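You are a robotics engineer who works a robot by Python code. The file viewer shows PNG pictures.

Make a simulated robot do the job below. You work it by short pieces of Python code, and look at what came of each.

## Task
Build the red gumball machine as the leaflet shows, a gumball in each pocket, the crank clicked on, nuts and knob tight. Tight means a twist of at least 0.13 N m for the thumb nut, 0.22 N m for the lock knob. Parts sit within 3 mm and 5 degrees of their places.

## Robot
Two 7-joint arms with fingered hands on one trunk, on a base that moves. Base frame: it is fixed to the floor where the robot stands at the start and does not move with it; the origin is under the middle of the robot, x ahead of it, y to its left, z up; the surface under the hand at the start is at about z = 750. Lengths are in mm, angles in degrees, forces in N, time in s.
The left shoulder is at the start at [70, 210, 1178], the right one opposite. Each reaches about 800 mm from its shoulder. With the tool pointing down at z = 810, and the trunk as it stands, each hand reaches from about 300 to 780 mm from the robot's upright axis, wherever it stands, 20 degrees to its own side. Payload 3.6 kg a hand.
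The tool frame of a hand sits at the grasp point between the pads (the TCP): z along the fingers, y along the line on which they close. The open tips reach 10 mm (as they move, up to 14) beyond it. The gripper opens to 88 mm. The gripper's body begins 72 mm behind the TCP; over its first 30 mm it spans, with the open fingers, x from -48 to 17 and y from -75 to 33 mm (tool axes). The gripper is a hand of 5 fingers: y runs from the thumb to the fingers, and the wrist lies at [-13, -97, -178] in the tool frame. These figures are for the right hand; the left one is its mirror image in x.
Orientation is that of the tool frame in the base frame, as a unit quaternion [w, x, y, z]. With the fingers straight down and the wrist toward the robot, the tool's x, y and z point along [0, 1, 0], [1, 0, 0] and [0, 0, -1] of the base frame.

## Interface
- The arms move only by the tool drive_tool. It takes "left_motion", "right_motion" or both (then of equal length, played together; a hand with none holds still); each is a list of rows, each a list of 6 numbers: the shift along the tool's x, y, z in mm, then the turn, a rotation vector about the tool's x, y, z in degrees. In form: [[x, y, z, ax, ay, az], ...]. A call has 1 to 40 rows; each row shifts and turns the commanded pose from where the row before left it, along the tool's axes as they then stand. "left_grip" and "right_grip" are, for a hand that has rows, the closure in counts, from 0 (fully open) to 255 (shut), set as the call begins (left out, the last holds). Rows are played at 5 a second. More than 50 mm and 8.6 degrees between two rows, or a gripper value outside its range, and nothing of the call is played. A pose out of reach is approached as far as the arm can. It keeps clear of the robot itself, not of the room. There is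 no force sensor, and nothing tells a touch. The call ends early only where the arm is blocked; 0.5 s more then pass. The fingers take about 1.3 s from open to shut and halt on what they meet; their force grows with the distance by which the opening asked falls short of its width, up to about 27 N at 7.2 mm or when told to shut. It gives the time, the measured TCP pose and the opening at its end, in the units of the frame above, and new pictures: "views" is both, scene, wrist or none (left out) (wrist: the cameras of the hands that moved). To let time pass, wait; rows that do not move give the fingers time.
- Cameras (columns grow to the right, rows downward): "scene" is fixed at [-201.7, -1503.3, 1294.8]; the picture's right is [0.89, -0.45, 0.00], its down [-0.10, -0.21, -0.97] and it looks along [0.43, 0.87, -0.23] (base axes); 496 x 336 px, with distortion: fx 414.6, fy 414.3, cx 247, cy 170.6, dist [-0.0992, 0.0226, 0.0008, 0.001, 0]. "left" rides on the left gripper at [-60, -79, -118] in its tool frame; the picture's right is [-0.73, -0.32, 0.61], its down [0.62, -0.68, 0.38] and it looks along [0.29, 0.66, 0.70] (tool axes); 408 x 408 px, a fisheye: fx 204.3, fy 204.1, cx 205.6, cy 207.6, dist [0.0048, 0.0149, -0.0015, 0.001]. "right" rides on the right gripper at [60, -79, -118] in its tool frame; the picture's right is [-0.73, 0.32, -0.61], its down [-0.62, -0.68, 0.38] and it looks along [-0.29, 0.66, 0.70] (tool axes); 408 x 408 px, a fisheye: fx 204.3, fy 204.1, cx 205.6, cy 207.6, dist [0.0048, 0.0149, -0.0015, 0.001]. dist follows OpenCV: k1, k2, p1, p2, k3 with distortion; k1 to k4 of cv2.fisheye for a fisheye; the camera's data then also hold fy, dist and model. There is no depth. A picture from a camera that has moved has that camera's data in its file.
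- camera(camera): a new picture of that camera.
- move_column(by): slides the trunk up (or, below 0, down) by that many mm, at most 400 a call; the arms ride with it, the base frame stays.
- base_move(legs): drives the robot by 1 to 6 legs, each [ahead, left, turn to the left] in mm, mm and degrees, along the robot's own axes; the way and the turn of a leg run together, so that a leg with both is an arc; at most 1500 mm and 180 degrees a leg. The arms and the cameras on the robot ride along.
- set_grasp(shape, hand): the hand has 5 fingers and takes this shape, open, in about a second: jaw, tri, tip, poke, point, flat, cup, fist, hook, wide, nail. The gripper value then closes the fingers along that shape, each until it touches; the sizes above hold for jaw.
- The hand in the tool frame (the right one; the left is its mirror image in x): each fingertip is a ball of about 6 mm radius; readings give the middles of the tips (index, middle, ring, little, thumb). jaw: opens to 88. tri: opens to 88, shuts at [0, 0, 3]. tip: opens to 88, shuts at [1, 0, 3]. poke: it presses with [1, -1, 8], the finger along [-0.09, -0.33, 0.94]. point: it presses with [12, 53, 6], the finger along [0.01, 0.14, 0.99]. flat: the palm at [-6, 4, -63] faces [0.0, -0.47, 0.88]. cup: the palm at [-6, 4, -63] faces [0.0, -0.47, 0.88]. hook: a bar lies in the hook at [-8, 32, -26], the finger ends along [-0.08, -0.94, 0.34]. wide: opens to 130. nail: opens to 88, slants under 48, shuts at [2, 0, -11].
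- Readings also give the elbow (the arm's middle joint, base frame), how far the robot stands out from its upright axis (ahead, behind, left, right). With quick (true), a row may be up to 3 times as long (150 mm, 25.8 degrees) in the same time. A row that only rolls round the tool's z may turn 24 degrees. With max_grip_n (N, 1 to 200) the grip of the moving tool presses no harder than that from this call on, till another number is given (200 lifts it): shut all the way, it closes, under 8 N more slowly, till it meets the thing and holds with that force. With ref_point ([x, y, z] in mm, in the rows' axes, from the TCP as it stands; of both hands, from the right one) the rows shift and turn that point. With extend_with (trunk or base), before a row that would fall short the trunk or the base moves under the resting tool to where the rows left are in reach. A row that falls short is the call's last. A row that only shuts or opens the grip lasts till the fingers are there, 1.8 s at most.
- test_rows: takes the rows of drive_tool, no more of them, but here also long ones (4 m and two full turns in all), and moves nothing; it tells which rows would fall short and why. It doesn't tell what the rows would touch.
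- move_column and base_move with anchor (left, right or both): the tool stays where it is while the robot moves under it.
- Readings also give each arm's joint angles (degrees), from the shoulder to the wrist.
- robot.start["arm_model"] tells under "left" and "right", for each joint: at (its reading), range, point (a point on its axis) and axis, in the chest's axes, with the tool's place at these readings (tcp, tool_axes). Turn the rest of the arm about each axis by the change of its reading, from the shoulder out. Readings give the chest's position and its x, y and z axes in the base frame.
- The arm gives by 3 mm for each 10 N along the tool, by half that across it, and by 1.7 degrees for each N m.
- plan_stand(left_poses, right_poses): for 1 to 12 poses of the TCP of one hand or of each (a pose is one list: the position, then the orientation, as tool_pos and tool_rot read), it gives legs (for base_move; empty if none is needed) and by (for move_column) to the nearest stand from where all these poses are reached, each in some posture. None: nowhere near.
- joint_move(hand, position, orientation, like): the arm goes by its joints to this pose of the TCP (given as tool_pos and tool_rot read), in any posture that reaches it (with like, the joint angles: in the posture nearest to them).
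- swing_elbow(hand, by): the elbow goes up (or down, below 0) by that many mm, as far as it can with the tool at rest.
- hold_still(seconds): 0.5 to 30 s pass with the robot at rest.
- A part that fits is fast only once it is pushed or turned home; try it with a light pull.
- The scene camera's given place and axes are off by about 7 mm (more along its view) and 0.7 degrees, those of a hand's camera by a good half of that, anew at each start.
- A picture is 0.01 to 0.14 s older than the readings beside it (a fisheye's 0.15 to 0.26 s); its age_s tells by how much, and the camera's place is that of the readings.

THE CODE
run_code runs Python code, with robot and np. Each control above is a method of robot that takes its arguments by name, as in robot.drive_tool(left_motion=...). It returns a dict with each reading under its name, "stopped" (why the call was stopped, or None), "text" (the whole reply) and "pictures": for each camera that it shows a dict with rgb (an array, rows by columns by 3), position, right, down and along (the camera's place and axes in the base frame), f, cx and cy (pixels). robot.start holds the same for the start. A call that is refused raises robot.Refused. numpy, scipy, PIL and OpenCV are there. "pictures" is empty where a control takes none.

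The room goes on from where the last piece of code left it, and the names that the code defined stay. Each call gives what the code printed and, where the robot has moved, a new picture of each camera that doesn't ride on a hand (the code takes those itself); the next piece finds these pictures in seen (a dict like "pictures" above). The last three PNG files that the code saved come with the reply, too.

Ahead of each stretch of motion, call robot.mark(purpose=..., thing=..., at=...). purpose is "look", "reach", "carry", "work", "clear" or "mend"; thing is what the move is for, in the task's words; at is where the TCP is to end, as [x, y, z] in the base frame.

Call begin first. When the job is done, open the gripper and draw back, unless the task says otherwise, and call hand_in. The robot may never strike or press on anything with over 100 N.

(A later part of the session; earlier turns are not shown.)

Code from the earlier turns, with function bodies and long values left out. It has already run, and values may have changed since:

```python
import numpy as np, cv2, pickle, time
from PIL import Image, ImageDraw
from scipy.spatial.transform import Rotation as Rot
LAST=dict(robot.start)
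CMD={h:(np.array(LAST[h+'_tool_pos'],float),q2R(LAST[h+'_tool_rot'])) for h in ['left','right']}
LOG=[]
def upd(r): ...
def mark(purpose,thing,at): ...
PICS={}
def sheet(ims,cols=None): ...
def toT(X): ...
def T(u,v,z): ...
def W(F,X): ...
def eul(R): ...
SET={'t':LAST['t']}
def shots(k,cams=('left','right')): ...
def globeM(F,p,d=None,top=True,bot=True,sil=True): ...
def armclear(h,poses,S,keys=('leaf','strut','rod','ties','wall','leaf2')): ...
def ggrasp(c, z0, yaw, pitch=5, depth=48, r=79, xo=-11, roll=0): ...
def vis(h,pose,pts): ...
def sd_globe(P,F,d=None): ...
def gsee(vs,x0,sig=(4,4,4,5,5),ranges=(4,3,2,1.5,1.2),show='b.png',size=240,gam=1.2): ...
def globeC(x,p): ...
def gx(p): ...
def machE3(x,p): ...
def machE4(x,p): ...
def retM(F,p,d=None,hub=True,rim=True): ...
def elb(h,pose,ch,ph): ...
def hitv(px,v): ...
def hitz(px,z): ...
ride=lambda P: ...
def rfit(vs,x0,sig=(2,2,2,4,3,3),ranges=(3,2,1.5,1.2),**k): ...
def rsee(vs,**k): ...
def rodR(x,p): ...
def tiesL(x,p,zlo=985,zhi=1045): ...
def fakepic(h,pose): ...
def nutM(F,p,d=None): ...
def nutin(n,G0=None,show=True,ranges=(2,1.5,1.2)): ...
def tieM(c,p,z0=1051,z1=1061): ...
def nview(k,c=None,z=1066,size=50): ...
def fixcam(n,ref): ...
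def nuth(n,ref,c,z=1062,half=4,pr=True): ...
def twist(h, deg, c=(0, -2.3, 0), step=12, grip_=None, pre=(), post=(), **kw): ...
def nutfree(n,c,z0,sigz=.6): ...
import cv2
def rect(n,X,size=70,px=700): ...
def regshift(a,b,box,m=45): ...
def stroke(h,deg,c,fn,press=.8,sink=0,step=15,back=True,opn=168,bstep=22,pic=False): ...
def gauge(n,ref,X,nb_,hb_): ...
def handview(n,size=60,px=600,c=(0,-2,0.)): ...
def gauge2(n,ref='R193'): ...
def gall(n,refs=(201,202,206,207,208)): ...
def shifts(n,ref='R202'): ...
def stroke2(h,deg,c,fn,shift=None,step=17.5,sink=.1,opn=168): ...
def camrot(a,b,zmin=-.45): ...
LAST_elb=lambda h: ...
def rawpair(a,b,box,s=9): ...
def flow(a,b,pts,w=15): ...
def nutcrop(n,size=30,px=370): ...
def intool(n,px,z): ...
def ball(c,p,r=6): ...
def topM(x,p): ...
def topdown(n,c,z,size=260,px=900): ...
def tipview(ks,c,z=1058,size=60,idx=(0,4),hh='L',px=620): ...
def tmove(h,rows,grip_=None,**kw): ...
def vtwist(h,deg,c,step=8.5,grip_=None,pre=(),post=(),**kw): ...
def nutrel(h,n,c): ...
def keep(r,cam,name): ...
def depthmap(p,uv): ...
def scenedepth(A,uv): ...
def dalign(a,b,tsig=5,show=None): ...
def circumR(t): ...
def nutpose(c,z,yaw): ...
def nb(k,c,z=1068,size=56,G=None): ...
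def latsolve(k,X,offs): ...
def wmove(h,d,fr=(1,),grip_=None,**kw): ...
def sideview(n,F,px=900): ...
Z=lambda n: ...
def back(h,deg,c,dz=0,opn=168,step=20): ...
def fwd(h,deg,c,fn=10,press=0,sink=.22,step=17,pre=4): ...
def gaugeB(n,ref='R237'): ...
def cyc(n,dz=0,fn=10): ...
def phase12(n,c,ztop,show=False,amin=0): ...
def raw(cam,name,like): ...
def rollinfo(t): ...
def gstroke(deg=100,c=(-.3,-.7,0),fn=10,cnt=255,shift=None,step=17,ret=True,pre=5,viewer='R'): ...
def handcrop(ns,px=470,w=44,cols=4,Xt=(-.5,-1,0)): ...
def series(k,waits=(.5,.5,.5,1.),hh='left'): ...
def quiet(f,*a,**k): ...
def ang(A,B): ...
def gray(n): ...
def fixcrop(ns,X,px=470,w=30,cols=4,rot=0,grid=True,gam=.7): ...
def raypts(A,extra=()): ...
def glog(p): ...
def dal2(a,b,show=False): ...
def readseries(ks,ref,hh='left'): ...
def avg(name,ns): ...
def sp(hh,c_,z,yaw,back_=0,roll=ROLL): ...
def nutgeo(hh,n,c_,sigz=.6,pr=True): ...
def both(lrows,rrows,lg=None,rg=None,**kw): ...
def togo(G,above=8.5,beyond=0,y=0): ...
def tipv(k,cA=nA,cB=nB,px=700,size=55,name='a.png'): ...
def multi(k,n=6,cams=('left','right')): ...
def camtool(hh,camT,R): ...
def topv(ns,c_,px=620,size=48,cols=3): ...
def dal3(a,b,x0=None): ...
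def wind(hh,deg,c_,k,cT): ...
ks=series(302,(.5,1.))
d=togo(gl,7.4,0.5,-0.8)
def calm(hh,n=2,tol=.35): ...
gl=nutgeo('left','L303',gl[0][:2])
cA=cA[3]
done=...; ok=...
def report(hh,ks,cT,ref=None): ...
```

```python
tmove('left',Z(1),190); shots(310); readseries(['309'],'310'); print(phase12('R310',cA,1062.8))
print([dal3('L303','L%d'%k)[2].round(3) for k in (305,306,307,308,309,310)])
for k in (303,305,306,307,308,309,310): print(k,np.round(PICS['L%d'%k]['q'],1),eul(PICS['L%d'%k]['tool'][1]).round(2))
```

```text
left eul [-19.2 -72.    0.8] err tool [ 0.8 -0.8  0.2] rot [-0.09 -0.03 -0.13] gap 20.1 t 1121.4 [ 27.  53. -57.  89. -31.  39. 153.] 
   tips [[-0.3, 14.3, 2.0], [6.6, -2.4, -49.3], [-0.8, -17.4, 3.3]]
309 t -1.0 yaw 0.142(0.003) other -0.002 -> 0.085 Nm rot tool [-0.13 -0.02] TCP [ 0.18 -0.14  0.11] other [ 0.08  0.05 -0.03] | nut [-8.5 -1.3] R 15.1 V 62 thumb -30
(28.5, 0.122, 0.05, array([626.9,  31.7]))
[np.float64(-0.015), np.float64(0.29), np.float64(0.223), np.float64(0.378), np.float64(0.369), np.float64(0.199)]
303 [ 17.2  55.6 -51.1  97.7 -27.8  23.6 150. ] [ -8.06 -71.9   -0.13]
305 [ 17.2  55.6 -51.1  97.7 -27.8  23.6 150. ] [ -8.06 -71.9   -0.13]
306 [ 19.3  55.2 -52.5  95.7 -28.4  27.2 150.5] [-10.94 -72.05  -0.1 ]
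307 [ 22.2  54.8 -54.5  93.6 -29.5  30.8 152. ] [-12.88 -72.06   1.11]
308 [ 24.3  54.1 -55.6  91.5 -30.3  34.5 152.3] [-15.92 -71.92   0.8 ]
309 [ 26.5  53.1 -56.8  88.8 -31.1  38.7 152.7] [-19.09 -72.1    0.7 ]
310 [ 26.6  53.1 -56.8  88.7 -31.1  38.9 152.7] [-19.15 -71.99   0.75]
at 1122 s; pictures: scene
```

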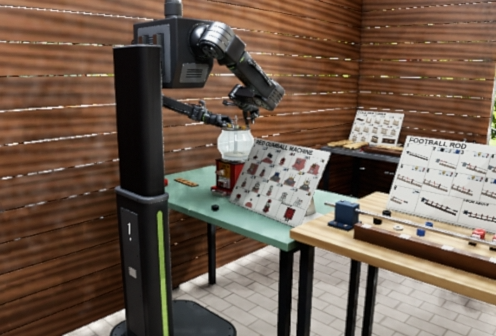

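```python
def squeeze(hh,stages,first=213,cnt=243,gmin=8.5):
    quiet(tmove,hh,Z(5),first,max_grip_n=3); ok=calm(hh,1,.6) or calm(hh,1,.6)
    for i,f in enumerate(stages):
        if not ok: break
        g0=LAST[hh+'_finger_gap']; quiet(tmove,hh,Z(2),cnt if i==0 else None,max_grip_n=f); ok=(calm(hh,1,.6) or calm(hh,1,.6)) and LAST[hh+'_finger_gap']>max(gmin,g0-4.5)
    return ok
gl=nutgeo('left','L310',gl[0][:2]); d=togo(gl,7.4,0.6,-1.0); print(d)
if np.linalg.norm(d)>.6: tmove('left',[[*d,0,0,0]])
shots(311); ok=squeeze('left',(7.5,12,17,22)); done=[]
if ok:
    shots(312); done=['312']; CA=np.array([6.4,-1.2,5.4])
    quiet(vtwist,'left',7,CA,1.75); g1=LAST['left_finger_gap']; shots(313); print(g1,LAST['left_finger_gap']); done.append('313')
tmove('left',Z(1),190); shots(314)
if ok: readseries(['312'],'311'); readseries(['313'],'314')
for n in ['311']+done+['314']: print(n,phase12('R'+n,cA,1062.8),PICS['L'+n]['tips'][0],PICS['L'+n]['tips'][4])
topv(['R'+n for n in ['311']+done+['314']],cA,470,54,4).save('a.png')
```

```text
L310 nut [ 629.3   32.9 1049.2] in tool [ 6.2 -1.2  4.4] tips above base 6.8, axis beyond tips -0.5, y -1.2
[-0.205 -0.157 -1.216]
left eul [-19.2 -72.    0.8] err tool [ 1.  -0.5  1.4] rot [-0.09 -0.03 -0.13] gap 20.1 t 1122.2 [ 27.  53. -57.  89. -31.  39. 153.] 
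   tips [[-0.3, 14.3, 2.0], [6.6, -2.4, -49.3], [0.7, -16.9, 2.5]]
   gaps [14.8, 15.2] [[-0.8, 12.5, 3.1], [-0.3, -15.3, 3.5]]
   gaps [15.9, 15.9] [[0.0, 12.1, 2.6], [-1.4, -14.7, 1.6]]
   gaps [14.3, 14.6] [[-1.1, 12.3, 3.3], [0.0, -13.1, 2.1]]
   gaps [14.0, 14.0] [[-1.2, 11.7, 3.2], [-0.9, -13.2, 2.5]]
   gaps [13.2, 12.3] [[-1.4, 10.9, 1.6], [-0.9, -13.2, 2.5]]
   gaps [12.3, 12.8] [[-1.4, 10.9, 1.6], [-0.9, -13.2, 2.5]]
12.7 12.8
left eul [-26.8 -72.1   0.3] err tool [-0.1 -0.2 -0.5] rot [ 0.07 -0.11  0.07] gap 24.8 t 1133.1 [ 31.  50. -59.  83. -33.  48. 153.] 
   tips [[0.1, 16.4, 3.6], [6.9, -2.1, -43.9], [-0.3, -18.5, 1.5]]
312 t -1.0 yaw 0.102(0.003) other 0.000 -> 0.060 Nm rot tool [-0.11  0.01] TCP [ 0.09 -0.36  0.08] other [ 0.02 -0.01  0.09] | nut [-6.5 -1.3] R 13.2 V 55 thumb -25
313 t -1.0 yaw -0.007(0.002) other -0.002 -> -0.003 Nm rot tool [0.01 0.03] TCP [ 0.35 -0.3  -1.09] other [ 0.13 -0.08 -0.12] | nut [-5.6 -0.7] R 12.3 V 55 thumb -26
311 (28.0, 0.111, 0.055, array([627. ,  31.7])) [-0.3, 14.3, 2.0] [0.7, -16.9, 2.5]
312 (28.1, 0.126, 0.066, array([627.1,  31.6])) [-1.4, 10.9, 1.6] [-0.9, -13.2, 2.5]
313 (27.5, 0.118, 0.065, array([627. ,  31.7])) [-1.4, 10.9, 1.6] [-0.3, -11.8, 2.1]
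314 (27.3, 0.094, 0.059, array([627.1,  31.7])) [0.1, 16.4, 3.6] [-0.3, -18.5, 1.5]
at 1134 s; pictures: scene, a.png
```

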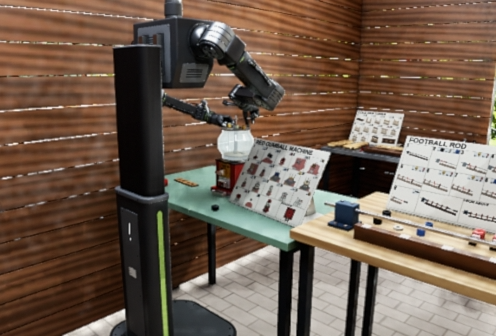

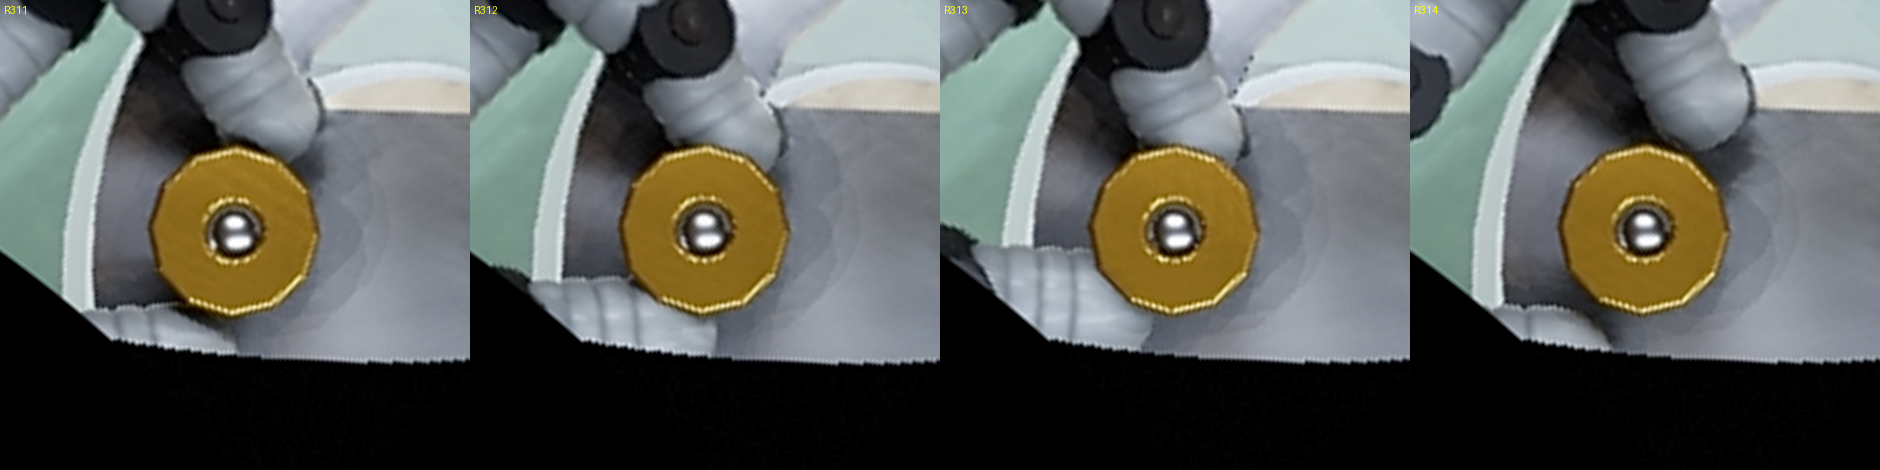

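```python
ks=['314']
for k in range(315,319): quiet(vtwist,'left',-3,CA,1.6); shots(k); ks.append(str(k))
report('left',ks,cA)
print([dal3('L310','L%d'%k)[2].round(3) for k in (311,314,315,316,317,318)])
```

```text
315 dyaw 0.007 dTCP [0.1  0.14 0.74] [0.1, 16.4, 3.6] [-1.3, -17.7, 2.1] (28.2, 0.093, 0.056, array([627. ,  31.8]))
316 dyaw 0.088 dTCP [ 0.08 -0.45  1.  ] [0.1, 16.4, 3.6] [-1.3, -17.7, 2.1] (26.8, 0.092, 0.058, array([627.1,  31.7]))
317 dyaw -0.188 dTCP [ 1.14  0.63 -0.16] [0.1, 16.4, 3.6] [-1.3, -17.7, 2.1] (26.7, 0.108, 0.053, array([627. ,  31.8]))
318 dyaw 0.098 dTCP [-0.36  0.18  1.17] [0.1, 16.4, 3.6] [-1.3, -17.7, 2.1] (26.8, 0.12, 0.054, array([627.1,  31.8]))
[np.float64(0.001), np.float64(-0.156), np.float64(-0.145), np.float64(-0.048), np.float64(-0.232), np.float64(-0.118)]
at 1139 s; pictures: scene
```

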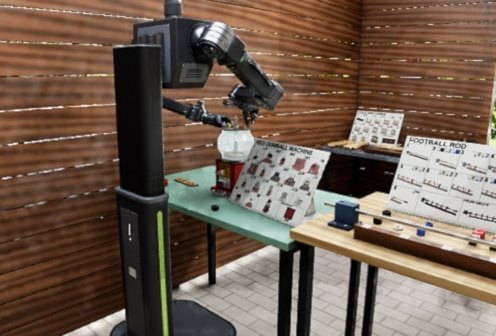

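```python
X=W(PICS['L305']['toolb'],np.array([0,0,-12.]))
def blend(a,b,X,w=70,px=620):
    A=np.asarray(fixcrop([a],X,px,w,1,grid=False,gam=.6).convert('L')); p=PICS[a]; PICS['tmp']={**p,'rgb':PICS[b]['rgb']}; B=np.asarray(fixcrop(['tmp'],X,px,w,1,grid=False,gam=.6).convert('L'))
    im=np.dstack([A,B,B]).copy(); cv2.putText(im,a+' red / '+b+' cyan',(5,40),0,.6,(255,255,0),1); return Image.fromarray(im)
def hb(a,b): return blend(a,b,W(PICS[a]['toolb'],np.array([0,0,-10.])),55)
sheet([hb('L305','L309'),hb('L312','L313'),hb('L293d','L296'),hb('L291','L292e'),hb('L304','L305'),hb('L305','L307')],3).save('a.png')
```

```text
at 1139 s; pictures: a.png
```

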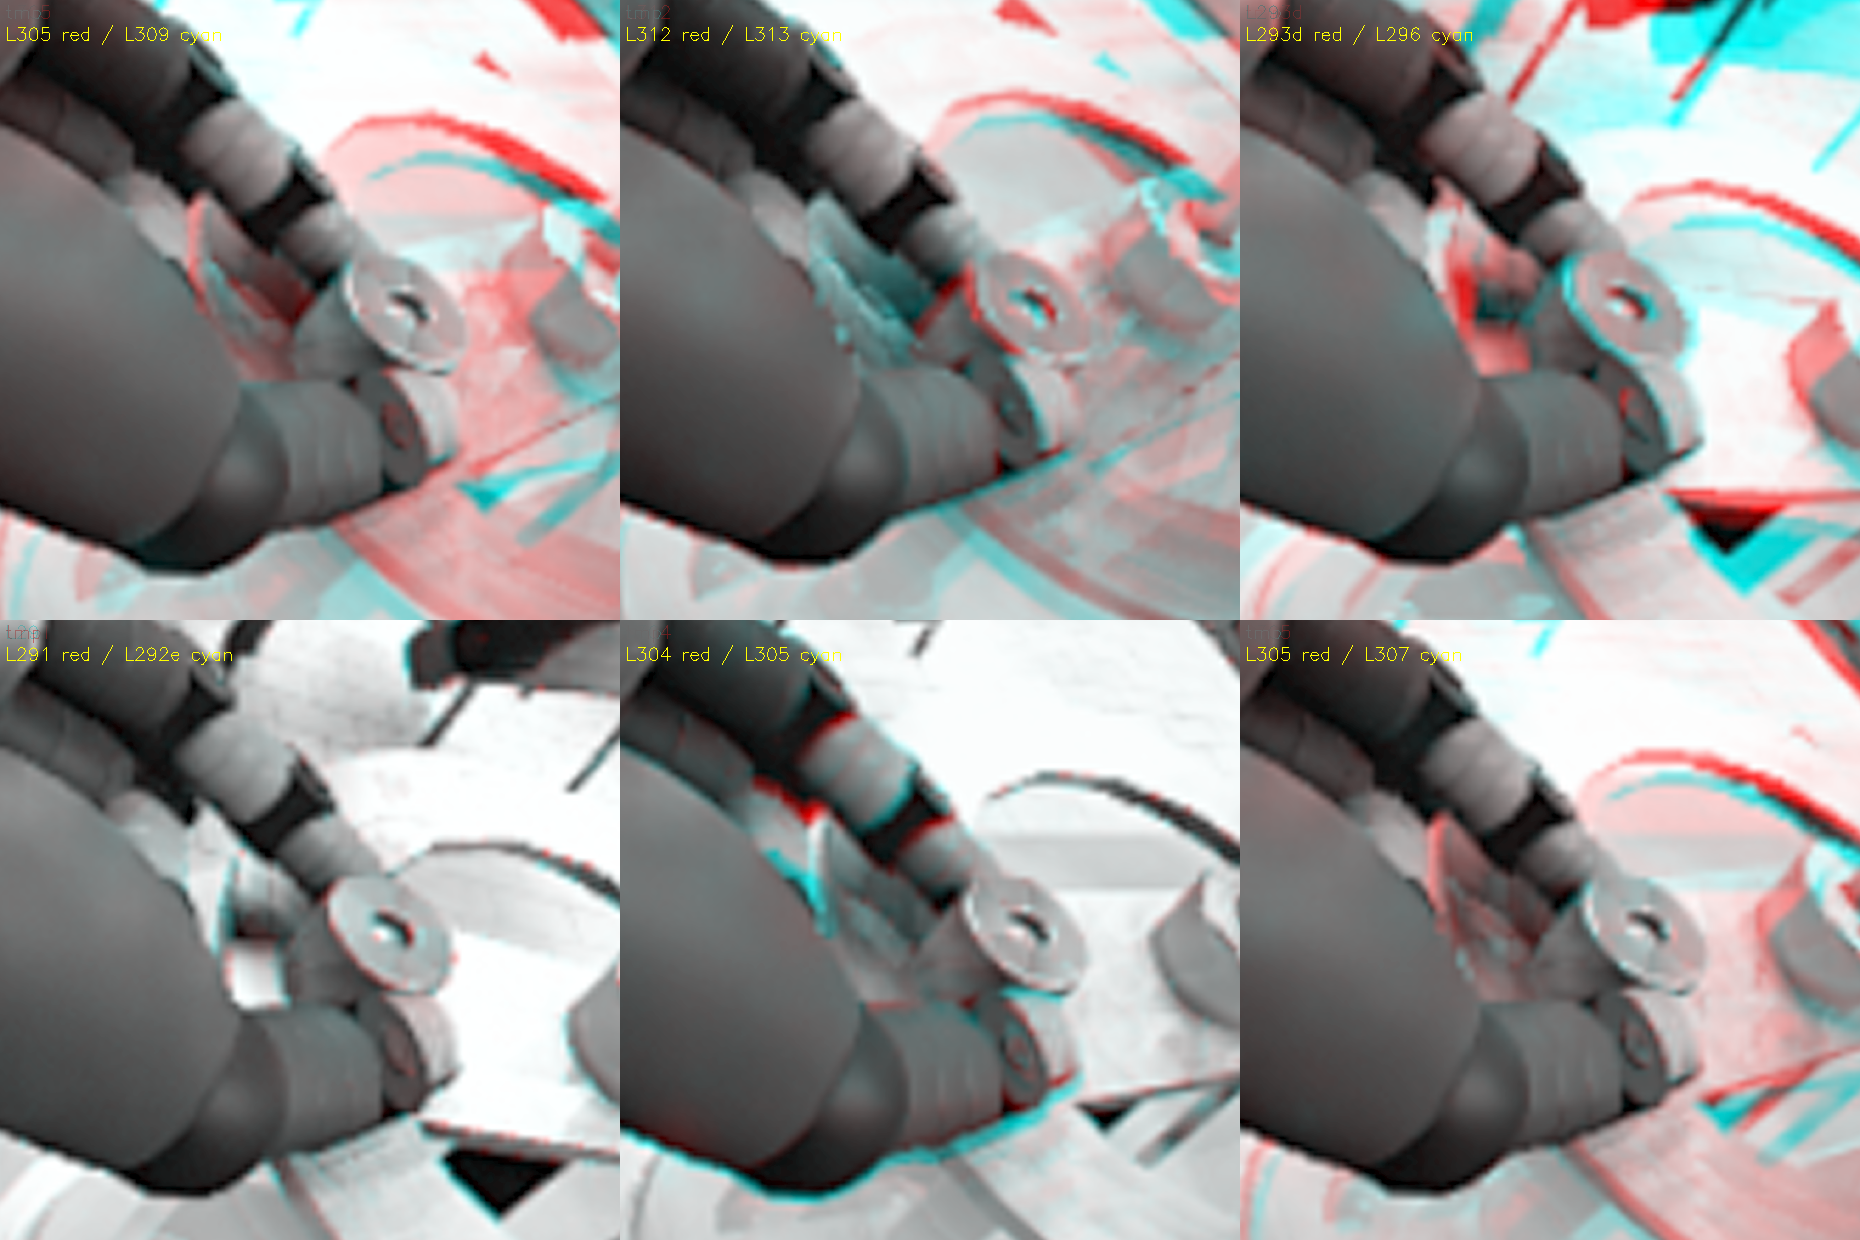

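```python
gl=nutgeo('left','L318',gl[0][:2]); d=togo(gl,7.4,0.0,-1.0); print(d)
if np.linalg.norm(d)>.6: tmove('left',[[*d,0,0,0]])
shots(319); gl=nutgeo('left','L319',gl[0][:2])
def timed(hh,deg,c_,k,nz=2):
    L=hh[0].upper(); t0=LAST['t']; got=[]
    dn=CMD[hh][1].T@np.array([0,0,-1.])
    for i in range(3):
        r=quiet(tmove,hh,[[0,0,0,*(dn*deg)]]+Z(nz) if i==0 else Z(1),ref_point=list(map(float,c_)),views='wrist'); p=r['pictures'][hh]; got.append((r['t']-t0-p.get('age_s',.2),p['rgb'],r[hh+'_finger_gap']))
    return got
def readtimed(hh,got,ref):
    L=hh[0].upper(); o=[]
    for t,rgb,g in got:
        PICS['tmp']={**PICS[L+ref],'rgb':rgb}; x=dal2(L+ref,'tmp')[0]; o.append(x[2]); print('  t %.2f yaw %.3f TCP %s gap %.1f'%(t,x[2],(PICS[L+ref]['toolb'][1].T@x[3:]).round(2),g))
    return o
ok=squeeze('left',(7.5,12,18)); CA=np.array([6.4,-1.2,5.2])
if ok: g1=timed('left',2.5,CA,320); shots(320)
tmove('left',Z(1),190); shots(321)
if ok:
    g2=timed('left',2.5,CA,322); shots(322)
    print('loaded'); readtimed('left',g1,'321'); readseries(['320'],'321'); print('free'); readtimed('left',g2,'322')
print([phase12('R%d'%k,cA,1062.8)[0] for k in (319,320,321) if 'R%d'%k in PICS])
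```

```text
L318 nut [ 628.9   32.7 1049.2] in tool [ 6.2 -0.7  5.7] tips above base 7.3, axis beyond tips 0.7, y -0.7
[-0.32   0.291  0.591]
left eul [-14.3 -72.    0.7] err tool [ 1.4 -1.5  0.1] rot [-0.03 -0.07 -0.09] gap 24.9 t 1139.4 [ 23.  55. -55.  93. -29.  32. 152.] 
   tips [[0.1, 16.4, 3.6], [7.0, -3.6, -39.6], [-1.3, -17.7, 2.1]]
L319 nut [ 629.    32.8 1049.3] in tool [ 6.2 -0.7  5.6] tips above base 7.3, axis beyond tips 0.6, y -0.7
   gaps [16.5, 16.5] [[-0.3, 13.3, 2.1], [0.5, -14.1, 1.3]]
   gaps [15.0, 15.0] [[0.2, 11.9, 3.6], [0.2, -13.8, 3.2]]
   gaps [14.9, 14.0] [[-2.6, 12.5, 2.6], [-1.3, -12.9, 2.1]]
   gaps [14.0, 14.0] [[-2.6, 12.5, 2.6], [-1.3, -12.9, 2.1]]
   gaps [13.3, 12.9] [[-0.1, 11.1, 3.2], [0.2, -13.0, 2.5]]
left eul [-16.8 -72.    0.6] err tool [ 0.8 -0.3 -0.6] rot [-0.04 -0.03 -0.08] gap 24.7 t 1149.7 [ 25.  54. -56.  91. -30.  36. 152.] 
   tips [[0.2, 17.1, 2.6], [7.3, -3.8, -42.5], [0.2, -17.6, 2.2]]
loaded
  t 0.58 yaw 0.549 TCP [-0.38 -0.57 -0.53] gap 12.7
  t 0.80 yaw 0.081 TCP [-0.4  -0.53 -0.53] gap 12.7
  t 1.10 yaw 0.074 TCP [-0.37 -0.51 -0.45] gap 12.7
320 t -1.0 yaw 0.082(0.002) other 0.003 -> 0.047 Nm rot tool [-0.08  0.01] TCP [-0.36 -0.54 -0.47] other [-0.13 -0.12 -0.  ] | nut [-6.5 -0.8] R 13.5 V 60 thumb -23
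free
  t 0.49 yaw 0.711 TCP [0.26 0.1  0.55] gap 25.6
  t 0.78 yaw 0.001 TCP [0.14 0.19 0.05] gap 25.6
  t 1.08 yaw -0.013 TCP [-0.05 -0.06 -0.  ] gap 25.6
[26.9, 27.6, 26.7]
at 1152 s; pictures: scene
```

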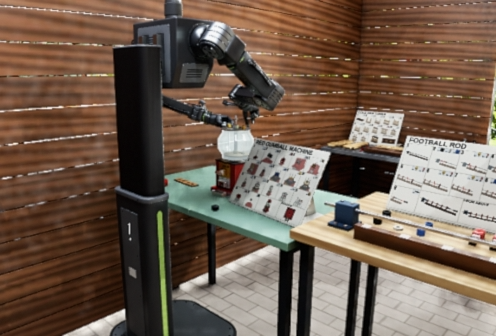

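```python
gl=nutgeo('left','L322',gl[0][:2]); fw=gl[3]
ok=squeeze('left',(7.5,12),cnt=228); shots(323); allk=['323']
if ok:
    quiet(tmove,'left',[[*(fw*2.0),0,0,0]]+Z(1)); k1=series(324,(.5,.5,1.))
    quiet(tmove,'left',[[*(-fw*4.0),0,0,0]]+Z(1)); k2=series(325,(.5,.5,1.)); allk+=k1+k2
print([(round(l['t'],1),l['left_finger_gap']) for l in LOG[-12:]])
tmove('left',Z(1),190); shots(326)
readseries(allk+['326'],'322'); print(fw,[phase12('R'+k,cA,1062.8)[0] for k in allk+['326']])
topv(['R322','R323','R324d','R325d'],cA,470,54,4).save('a.png')
```

```text
L322 nut [ 630.1   32.5 1049.6] in tool [7.  0.4 5.7] tips above base 8.0, axis beyond tips 0.5, y 0.4
   gaps [18.7, 18.7] [[0.2, 13.1, 3.2], [-0.1, -13.5, 2.3]]
   gaps [16.0, 16.0] [[0.1, 12.4, 3.1], [-0.1, -13.5, 2.3]]
   gaps [15.2, 14.7] [[-0.2, 12.3, 3.0], [0.2, -12.5, 1.6]]
[(1155.1, 16.0), (1155.6, 16.0), (1156.2, 15.2), (1156.7, 14.7), (1157.3, 14.6), (1157.8, 14.6), (1158.3, 14.6), (1159.3, 14.6), (1159.9, 14.6), (1160.4, 14.2), (1160.9, 14.2), (1161.9, 14.2)]
left eul [-19.6 -72.2   0.5] err tool [ 0.6 -1.2  0.4] rot [ 0.11 -0.27  0.02] gap 21.8 t 1163.4 [ 27.  53. -57.  88. -30.  39. 152.] 
   tips [[-0.9, 16.2, 3.0], [6.9, -3.4, -41.2], [0.4, -17.9, 2.9]]
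323 t -1.0 yaw 0.048(0.002) other -0.001 -> 0.029 Nm rot tool [-0.05  0.01] TCP [-0.08 -0.08 -0.07] other [-0.08 -0.    0.03] | nut [-7.1 -0.2] R 14.3 V 63 thumb -31
324a t 0.0 yaw 0.056(0.002) other 0.001 -> 0.033 Nm rot tool [-0.05  0.01] TCP [-0.28  0.16  0.14] other [ 0.03 -0.04 -0.14] | nut [-7.1 -0.2] R 14.3 V 63 thumb -31
324b t 0.5 yaw 0.072(0.002) other 0.004 -> 0.040 Nm rot tool [-0.07  0.01] TCP [-0.41  0.44  0.61] other [ 0.13 -0.04 -0.36] | nut [-7.1 -0.2] R 14.3 V 63 thumb -31
324c t 1.0 yaw 0.063(0.002) other -0.003 -> 0.038 Nm rot tool [-0.06  0.02] TCP [-0.39  0.46  0.65] other [ 0.12 -0.03 -0.3 ] | nut [-7.1 -0.2] R 14.3 V 63 thumb -31
324d t 2.0 yaw 0.062(0.002) other -0.002 -> 0.038 Nm rot tool [-0.06  0.02] TCP [-0.41  0.45  0.63] other [ 0.14 -0.02 -0.31] | nut [-7.1 -0.2] R 14.3 V 63 thumb -31
325a t 0.0 yaw 0.036(0.002) other -0.005 -> 0.025 Nm rot tool [-0.04 -0.01] TCP [-0.02  0.28  0.3 ] other [-0.   -0.06 -0.13] | nut [-7.1 -0.2] R 14.3 V 63 thumb -31
325b t 0.5 yaw -0.016(0.002) other -0.007 -> -0.005 Nm rot tool [ 0.01 -0.03] TCP [ 0.34 -0.03 -0.79] other [-0.22 -0.19  0.16] | nut [-7.1 -0.2] R 14.3 V 63 thumb -31
325c t 1.0 yaw -0.021(0.002) other -0.000 -> -0.012 Nm rot tool [ 0.01 -0.03] TCP [ 0.37 -0.02 -0.74] other [-0.26 -0.15  0.09] | nut [-7.1 -0.2] R 14.3 V 63 thumb -31
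325d t 2.0 yaw -0.023(0.002) other -0.005 -> -0.010 Nm rot tool [ 0.02 -0.03] TCP [ 0.34 -0.01 -0.79] other [-0.25 -0.16  0.11] | nut [-7.1 -0.2] R 14.3 V 63 thumb -31
326 t -1.0 yaw 0.009(0.002) other -0.002 -> 0.007 Nm rot tool [-0.01  0.  ] TCP [ 0.61  0.51 -1.65] other [ 0.03 -0.02  0.  ] | nut [-12.5  -1.3] R 21.0 V 63 thumb -38
[-0.306 -0.001  0.952] [29.0, 27.9, 28.9, 29.1, 28.3, 27.6, 27.8, 27.9, 28.1, 26.9]
at 1164 s; pictures: scene, a.png
```

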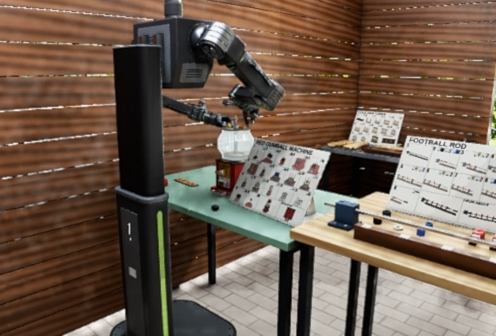

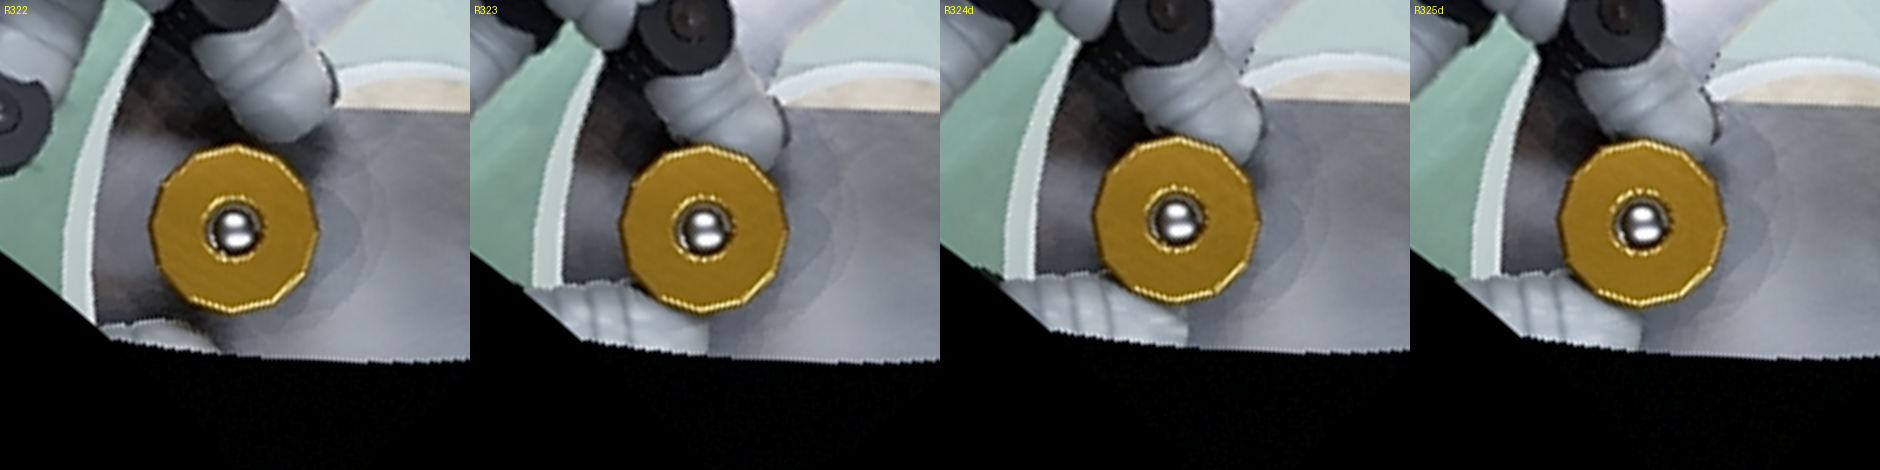

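```python
gl=nutgeo('left','L326',gl[0][:2]); d=togo(gl,7.4,0.3,-0.6); dn=gl[2]; print(d)
tmove('left',[[*(d/2),*(-dn*6.5)]]*2,ref_point=list(map(float,gl[1]))); shots(327); gl=nutgeo('left','L327',gl[0][:2]); d=togo(gl,7.4,0.3,-0.6); print(d)
if abs(d@gl[3])>.5: tmove('left',[[*(d*1.2),0,0,0]])
shots(328); gl=nutgeo('left','L328',gl[0][:2]); CA=gl[1].copy()
ok=squeeze('left',(7.5,13,20))
if ok:
    shots(329); vtwist('left',18,CA,3); shots(330); print([l['left_finger_gap'] for l in LOG[-3:]])
tmove('left',Z(1),190); shots(331)
if ok: readseries(['329'],'328'); readseries(['330'],'331'); print([phase12('R%d'%k,cA,1062.8)[0] for k in (328,329,330,331)]); topv(['R328','R329','R330','R331'],cA,470,54,4).save('a.png')
```

```text
L326 nut [ 629.9   32.7 1049.4] in tool [ 6.  -0.6  6.5] tips above base 7.3, axis beyond tips 1.6, y -0.6
[-0.471  0.024  1.175]
left eul [ -6.5 -71.9   0.5] err tool [ 0.5 -0.2  0.5] rot [-0.    0.11 -0.07] gap 22.0 t 1164.8 [ 17.  56. -52.  99. -26.  22. 149.] 
   tips [[-0.9, 16.2, 3.0], [8.5, -2.4, -40.1], [0.4, -17.9, 2.9]]
L327 nut [ 629.4   32.1 1049.5] in tool [ 6.3 -0.2  6.6] tips above base 7.7, axis beyond tips 1.5, y -0.2
[-0.118  0.446  1.246]
left eul [ -6.8 -72.    0.2] err tool [ 0.   0.2 -0.2] rot [-0.02 -0.01  0.03] gap 22.0 t 1166.1 [ 18.  56. -52.  98. -26.  22. 149.] 
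   tips [[-0.9, 16.2, 3.0], [7.3, -2.6, -40.4], [0.4, -17.9, 2.9]]
L328 nut [ 629.9   31.5 1049.5] in tool [ 6.4 -0.9  5.1] tips above base 7.3, axis beyond tips 0.1, y -0.9
   gaps [11.8, 10.2] [[-1.2, 11.3, 3.6], [0.1, -11.7, 3.5]]
   gaps [10.2, 11.1] [[-1.2, 11.3, 3.6], [-0.3, -12.6, 2.0]]
left eul [ -6.8 -72.    0.2] err tool [ 0.   0.1 -0.2] rot [-0.02 -0.01  0.03] gap 22.3 t 1170.6 [ 18.  56. -52.  98. -26.  22. 149.] 
   tips [[-0.5, 17.2, 2.9], [7.2, -2.8, -40.0], [0.0, -18.1, 2.7]]
at 1171 s; pictures: scene
```

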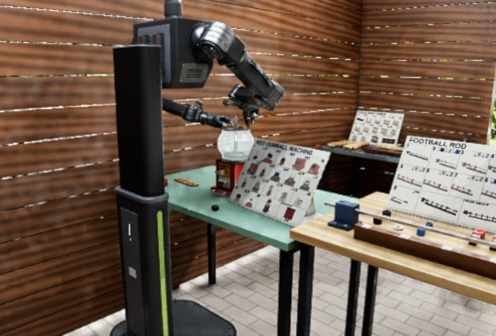

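```python
print([phase12('R%d'%k,cA,1062.8) for k in (328,331)])
for k in (278,286,290,297,303,311,319,322,328):
    G=nutgeo('left','L%d'%k,gl[0][:2]); print('    yaw %.1f'%eul(PICS['L%d'%k]['toolb'][1])[0],'phase',phase12('R%d'%k,cA,1062.8)[0] if k>=286 else None)
fixcrop(['R328','R331'],T(618,15,1055),800,105,2).save('a.png')
```

```text
[(27.2, 0.137, 0.064, array([627.9,  32. ])), (28.1, 0.142, 0.062, array([627.9,  31.8]))]
L278 nut [ 629.2   33.1 1049.3] in tool [7.4 0.2 5.1] tips above base 8.2, axis beyond tips -0.3, y 0.2
    yaw 14.5 phase None
L286 nut [ 628.9   33.4 1049.2] in tool [ 7.2 -1.   4.4] tips above base 7.8, axis beyond tips -0.8, y -1.0
    yaw 14.6 phase 10.6
L290 nut [ 630.    33.5 1049.2] in tool [ 7.2 -1.8  4.1] tips above base 7.7, axis beyond tips -1.2, y -1.8
    yaw 10.2 phase 13.4
L297 nut [ 629.7   33.9 1049.1] in tool [ 6.5 -0.7  5.3] tips above base 7.4, axis beyond tips 0.2, y -0.7
    yaw 1.3 phase 12.4
L303 nut [ 629.1   31.4 1049.4] in tool [ 6.3 -1.   5.9] tips above base 7.4, axis beyond tips 0.9, y -1.0
    yaw -8.1 phase 28.3
L311 nut [ 629.3   32.9 1049.2] in tool [ 6.1 -1.1  4.5] tips above base 6.8, axis beyond tips -0.4, y -1.1
    yaw -19.0 phase 28.0
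L319 nut [ 629.1   32.6 1049.1] in tool [ 6.3 -0.6  5.8] tips above base 7.4, axis beyond tips 0.7, y -0.6
    yaw -14.3 phase 26.9
L322 nut [ 630.2   32.3 1049.4] in tool [7.1 0.5 5.9] tips above base 8.1, axis beyond tips 0.6, y 0.5
    yaw -19.4 phase 26.6
L328 nut [ 630.    31.4 1049.5] in tool [ 6.4 -0.9  5.2] tips above base 7.3, axis beyond tips 0.2, y -0.9
    yaw -6.9 phase 27.2
at 1171 s; pictures: a.png
```

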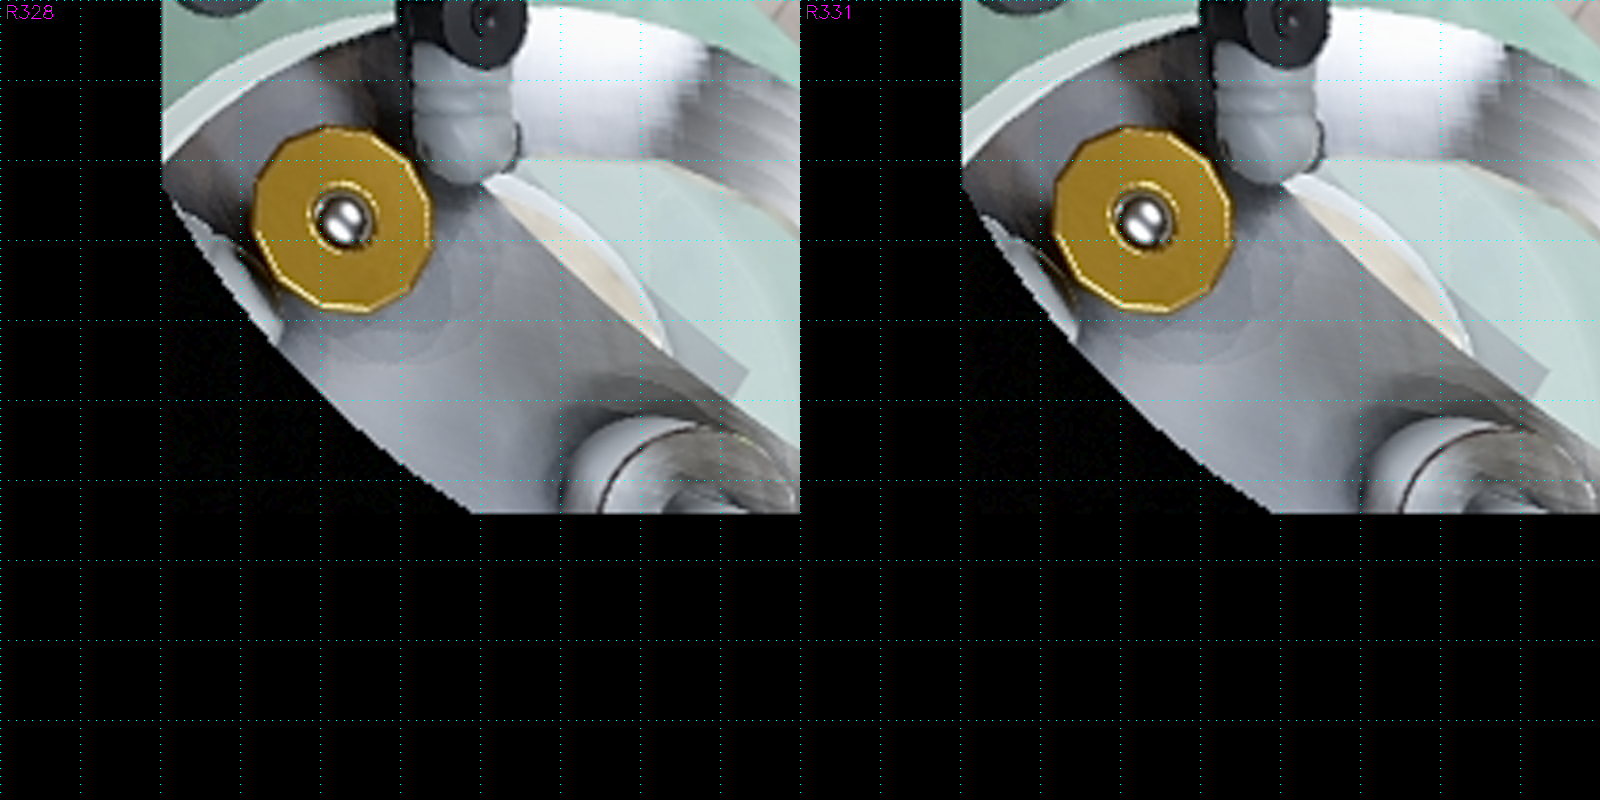

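```python
def waitcalm(hh,n=4,tol=.45):
    g=[LAST[hh+'_finger_gap']]
    for i in range(n):
        upd(robot.hold_still(seconds=.5)); g.append(LAST[hh+'_finger_gap'])
        if abs(g[-1]-g[-2])<tol: break
    SET['t']=LAST['t']; t=np.array(LAST[hh+'_fingertips']); print('   gaps',g,'true %.1f'%(np.linalg.norm(t[0]-t[4])-12)); return abs(g[-1]-g[-2])<tol and np.linalg.norm(t[0]-t[4])>20
def squeeze(hh,stages,first=210,cnt=243):
    quiet(tmove,hh,Z(3),first,max_grip_n=3); ok=waitcalm(hh)
    for i,f in enumerate(stages):
        if not ok: break
        quiet(tmove,hh,Z(2),cnt if i==0 else None,max_grip_n=f); ok=waitcalm(hh)
    return ok
ok=squeeze('left',(7.5,13,20))
if ok:
    shots(332); vtwist('left',18,CA,3); shots(333); print([l['left_finger_gap'] for l in LOG[-3:]])
tmove('left',Z(1),190); shots(334)
if ok: readseries(['332'],'331'); readseries(['333'],'334'); print([phase12('R%d'%k,cA,1062.8)[0] for k in (331,332,333,334)]); topv(['R331','R332','R333','R334'],cA,470,54,4).save('a.png')
```

```text
gaps [17.6, 17.6] true 16.1
   gaps [15.1, 15.2] true 12.8
   gaps [14.2, 14.1] true 5.7
left eul [ -6.9 -71.9   0.2] err tool [ 0.9 -1.3 -1.3] rot [0.09 0.1  0.06] gap 22.5 t 1176.9 [ 18.  56. -52.  98. -26.  22. 149.] 
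   tips [[-1.0, 15.9, 2.6], [6.8, -2.6, -44.1], [0.2, -17.1, 2.2]]
at 1177 s; pictures: scene
```

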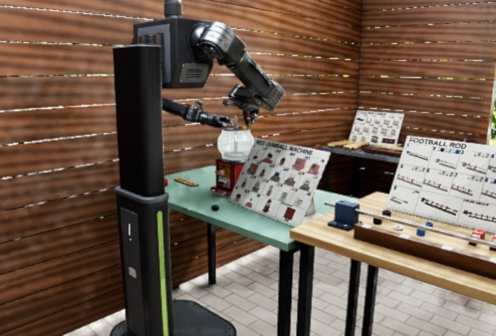

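```python
print([phase12('R%d'%k,cA,1062.8) for k in (331,334)]); nutgeo('left','L334',gl[0][:2])
for l in LOG:
    if l.get('t',0)>1040 and l.get('left_finger_gap',99)<19.9 and 'left_fingertips' in l:
        t=np.array(l['left_fingertips']); q=l['left_tool_rot']; R=Rot.from_quat([q[1],q[2],q[3],q[0]]).as_matrix(); y=toT(R[:,1])
        print('%.1f y%.0f g%.1f T%.1f x%.0f,%.0f z%.0f,%.0f'%(l['t'],np.degrees(np.arctan2(y[1],y[0])),l['left_finger_gap'],np.linalg.norm(t[0]-t[4])-12,t[0,0],t[4,0],t[0,2],t[4,2]),end=' | ')
```

```text
[(28.1, 0.142, 0.062, array([627.9,  31.8])), (28.9, 0.122, 0.052, array([627.9,  31.9]))]
L334 nut [ 629.2   32.6 1049.3] in tool [ 6.6 -0.9  4.8] tips above base 7.4, axis beyond tips -0.3, y -0.9
1042.8 y15 g17.0 T12.4 x-0,0 z3,2 | 1043.3 y15 g17.0 T12.4 x-0,0 z3,2 | 1044.7 y15 g15.9 T15.0 x-0,-0 z4,2 | 1045.2 y15 g14.4 T13.1 x-0,-0 z3,2 | 1046.6 y-1 g17.0 T14.9 x0,-1 z3,2 | 1047.1 y-1 g14.4 T15.1 x0,0 z3,2 | 1047.6 y-1 g14.3 T14.9 x-1,0 z3,2 | 1048.1 y-1 g15.6 T15.1 x-1,-2 z3,2 | 1050.2 y-1 g13.7 T14.9 x-0,0 z4,2 | 1050.7 y-1 g13.6 T14.9 x-0,0 z4,2 | 1052.0 y-15 g12.5 T13.2 x0,-0 z4,2 | 1052.5 y-15 g12.4 T13.1 x-1,-2 z3,2 | 1053.0 y-15 g11.5 T13.4 x-0,0 z5,2 | 1053.5 y-15 g13.1 T13.2 x0,0 z4,2 | 1066.4 y15 g14.9 T16.3 x-0,0 z3,2 | 1066.9 y15 g14.5 T15.9 x0,0 z4,2 | 1068.8 y-30 g8.5 T-0.2 x-1,-2 z2,0 | 1069.3 y-30 g6.1 T1.7 x-1,-0 z3,2 | 1069.8 y-30 g4.9 T5.5 x-1,1 z4,2 | 1076.2 y10 g19.6 T14.9 x-2,-0 z2,2 | 1076.7 y10 g19.6 T14.9 x-2,-0 z2,2 | 1077.2 y10 g19.4 T14.9 x-2,-0 z2,2 | 1077.7 y10 g19.3 T14.9 x-2,-0 z2,2 | 1078.2 y10 g19.3 T14.9 x-2,-0 z2,2 | 1078.7 y10 g19.3 T14.9 x-2,-0 z2,2 | 1079.7 y10 g19.3 T14.9 x-2,-0 z2,2 | 1080.7 y10 g17.7 T14.3 x-2,-1 z2,2 | 1081.6 y10 g14.5 T12.2 x-1,-0 z3,2 | 1082.1 y10 g15.2 T12.4 x-1,-0 z3,2 | 1082.6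 y10 g15.2 T12.6 x-2,-0 z2,2 | 1083.1 y10 g15.3 T12.6 x-2,-0 z2,2 | 1083.9 y7 g14.9 T11.7 x-2,-2 z1,2 | 1084.4 y7 g15.0 T12.2 x-2,-1 z1,3 | 1085.3 y4 g15.1 T12.2 x-2,-1 z1,3 | 1085.8 y4 g15.1 T12.5 x-1,-1 z3,3 | 1086.7 y1 g15.1 T11.5 x-2,-1 z1,2 | 1087.2 y1 g15.1 T11.5 x-2,-1 z1,2 | 1091.9 y1 g7.1 T11.1 x0,-0 z4,4 | 1093.7 y1 g9.1 T13.3 x0,-0 z4,4 | 1094.2 y1 g9.1 T13.3 x0,-0 z4,4 | 1096.4 y-2 g9.2 T13.3 x0,-0 z4,4 | 1096.9 y-2 g11.1 T12.7 x0,-0 z3,3 | 1098.1 y-5 g11.1 T7.2 x-1,0 z4,2 | 1098.6 y-5 g8.1 T9.1 x-1,-0 z4,2 | 1101.9 y-8 g9.9 T9.9 x0,-0 z4,2 | 1102.5 y-8 g9.8 T9.9 x0,-0 z4,2 | 1111.0 y-8 g19.5 T15.4 x1,0 z2,2 | 1111.5 y-8 g19.5 T15.4 x1,0 z2,2 | 1112.0 y-8 g19.5 T15.4 x1,0 z2,2 | 1112.9 y-8 g17.7 T13.8 x0,0 z2,2 | 1113.5 y-8 g17.7 T13.8 x0,0 z2,2 | 1114.1 y-8 g16.1 T12.3 x-1,0 z2,2 | 1114.6 y-8 g15.8 T12.2 x0,-0 z3,1 | 1115.6 y-11 g15.8 T11.7 x0,-1 z3,2 | 1116.1 y-11 g15.8 T11.7 x0,-1 z3,2 | 1117.3 y-14 g15.7 T12.6 x0,-1 z2,2 | 1117.8 y-14 g15.7 T12.0 x0,-1 z3,2 | 1118.7 y-17 g15.8 T13.9 x1,-1 z2,3 | 1119.2 y-17 g15.8 T13.9 x1,-1 z2,3 | 1120.0 y-20 g15.7 T14.2 x-1,-1 z2,3 | 1120.5 y-20 g15.7 T14.2 x-1,-1 z2,3 | 1124.4 y-20 g14.8 T16.1 x-1,-0 z3,4 | 1124.9 y-20 g15.2 T15.8 x-1,-0 z3,4 | 1125.6 y-20 g15.9 T14.9 x0,-1 z3,2 | 1126.1 y-20 g15.9 T14.9 x0,-1 z3,2 | 1126.7 y-20 g14.3 T13.2 x0,0 z3,2 | 1127.2 y-20 g14.6 T13.5 x-1,0 z3,2 | 1127.8 y-20 g14.0 T12.9 x-1,-1 z3,2 | 1128.3 y-20 g14.0 T12.9 x-1,-1 z3,2 | 1128.8 y-20 g13.2 T12.1 x-1,-1 z2,2 | 1129.3 y-20 g12.3 T12.1 x-1,-1 z2,2 | 1129.8 y-20 g12.8 T12.1 x-1,-1 z2,2 | 1131.1 y-27 g12.7 T10.7 x-1,-0 z2,2 | 1131.6 y-27 g12.8 T10.7 x-1,-0 z2,2 | 1141.5 y-15 g16.5 T15.4 x-0,0 z2,1 | 1142.0 y-15 g16.5 T15.4 x-0,0 z2,1 | 1142.9 y-15 g15.0 T13.7 x0,0 z4,3 | 1143.4 y-15 g15.0 T13.7 x0,0 z4,3 | 1144.0 y-15 g14.9 T13.3 x-2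,0 z3,2 | 1144.5 y-15 g14.0 T13.4 x-3,-1 z3,2 | 1145.0 y-15 g14.0 T13.4 x-3,-1 z3,2 | 1145.7 y-15 g13.3 T11.4 x-1,-1 z3,2 | 1146.2 y-15 g12.9 T12.1 x-0,0 z3,2 | 1147.0 y-17 g12.7 T12.4 x-0,-1 z3,2 | 1147.2 y-17 g12.7 T12.4 x-0,-1 z3,2 | 1147.5 y-17 g12.7 T12.4 x-0,-1 z3,2 | 1148.0 y-17 g12.7 T12.4 x-0,-1 z3,2 | 1153.6 y-20 g18.7 T14.6 x0,-0 z3,2 | 1154.1 y-20 g18.7 T14.6 x0,-0 z3,2 | 1155.1 y-20 g16.0 T13.9 x0,-0 z3,2 | 1155.6 y-20 g16.0 T13.9 x0,-0 z3,2 | 1156.2 y-20 g15.2 T12.1 x-1,0 z3,2 | 1156.7 y-20 g14.7 T12.8 x-0,0 z3,2 | 1157.3 y-20 g14.6 T12.8 x-0,0 z3,2 | 1157.8 y-20 g14.6 T12.8 x-0,0 z3,2 | 1158.3 y-20 g14.6 T12.8 x-0,0 z3,2 | 1159.3 y-20 g14.6 T12.8 x-0,0 z3,2 | 1159.9 y-20 g14.6 T12.8 x-0,0 z3,2 | 1160.4 y-20 g14.2 T12.8 x-0,0 z3,2 | 1160.9 y-20 g14.2 T12.8 x-0,0 z3,2 | 1161.9 y-20 g14.2 T12.8 x-0,0 z3,2 | 1168.5 y-7 g11.8 T11.7 x-1,-0 z4,2 | 1169.0 y-7 g10.2 T11.0 x-1,0 z4,4 | 1169.5 y-7 g11.1 T12.0 x-1,-0 z4,2 | 1172.4 y-7 g17.6 T16.1 x-1,-0 z3,2 | 1172.9 y-7 g17.6 T16.1 x-1,-0 z3,2 | 1173.8 y-7 g15.1 T12.8 x-1,-1 z4,1 | 1174.3 y-7 g15.2 T12.8 x-1,-1 z4,1 | 1174.9 y-7 g14.2 T6.9 x-2,-0 z2,2 | 1175.4 y-7 g14.1 T5.7 x-2,-2 z1,2 |
at 1177 s; pictures: none, as the robot has not moved
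```

```python
gl=nutgeo('left','L334',gl[0][:2]); d=togo(gl,7.4,0.5,-0.8); dn=gl[2]
tmove('left',[[*d,*(dn*1.8)]],ref_point=list(map(float,gl[1]))); shots(335); gl=nutgeo('left','L335',gl[0][:2]); CA=gl[1].copy()
def upforce(hh,stages):
    ok=True
    for f in stages:
        if ok: quiet(tmove,hh,Z(2),max_grip_n=f); ok=waitcalm(hh)
    return ok
ok=squeeze('left',(7,10.5),cnt=246); got=[]
if ok: quiet(vtwist,'left',9,CA,3); ok=waitcalm('left')
if ok: shots(336); got.append('336'); ok=upforce('left',(16,23))
if ok: shots(337); got.append('337'); quiet(vtwist,'left',4.3,CA,2.2); shots(338); got.append('338'); print([l['left_finger_gap'] for l in LOG[-2:]],PICS['L338']['tips'])
tmove('left',Z(1),190); shots(339)
if ok: readseries(['338'],'339'); print('337 vs 336',dal2('L336','L337')[0][2])
print([phase12('R%s'%k,cA,1062.8)[0] for k in ['335']+got+['339']]); topv(['R'+k for k in ['335']+got+['339']],cA,375,54,5).save('a.png')
```

```text
L334 nut [ 629.2   32.6 1049.3] in tool [ 6.6 -0.9  4.8] tips above base 7.4, axis beyond tips -0.3, y -0.9
left eul [ -8.  -72.    0.6] err tool [ 0.8 -1.2 -0.8] rot [-0.26 -0.04 -0.18] gap 23.7 t 1177.9 [ 19.  56. -53.  97. -26.  24. 149.] 
   tips [[-0.6, 16.9, 2.9], [7.2, -2.9, -40.2], [0.2, -17.1, 2.2]]
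L335 nut [ 629.8   31.9 1049.5] in tool [ 7.1 -0.1  6.4] tips above base 8.4, axis beyond tips 1.0, y -0.1
   gaps [16.6, 16.6] true 14.5
   gaps [17.0, 17.0] true 13.6
   gaps [15.2, 15.2] true 13.7
   gaps [14.9, 14.9] true 13.9
   gaps [14.6, 13.8, 13.8] true 13.3
   gaps [12.2, 12.0] true 11.1
[9.3, 9.2] [[-4.0, -10.3, -5.7], [6.7, -3.3, -42.5], [20.7, -5.9, -49.0], [30.8, -7.1, -53.3], [2.9, 7.2, -3.8]]
left eul [-22.3 -72.1  -0.5] err tool [ 0.1 -0.6 -0.5] rot [-0.26 -0.12  0.15] gap 22.4 t 1190.3 [ 27.  52. -57.  87. -32.  42. 153.] 
   tips [[-0.5, 17.9, 4.1], [6.4, -4.5, -40.0], [-0.4, -18.5, 1.3]]
338 t -1.0 yaw 0.043(0.002) other 0.034 -> 0.005 Nm rot tool [-0.06 -0.06] TCP [ 0.52  0.09 -5.32] other [ 1.13 -0.06 -1.92] | nut [-2.6 -0.7] R 9.7 V -33 thumb -145
337 vs 336 0.050910872145374035
[29.0, 28.9, 28.1, 3.2, 3.1]
at 1191 s; pictures: scene, a.png
```

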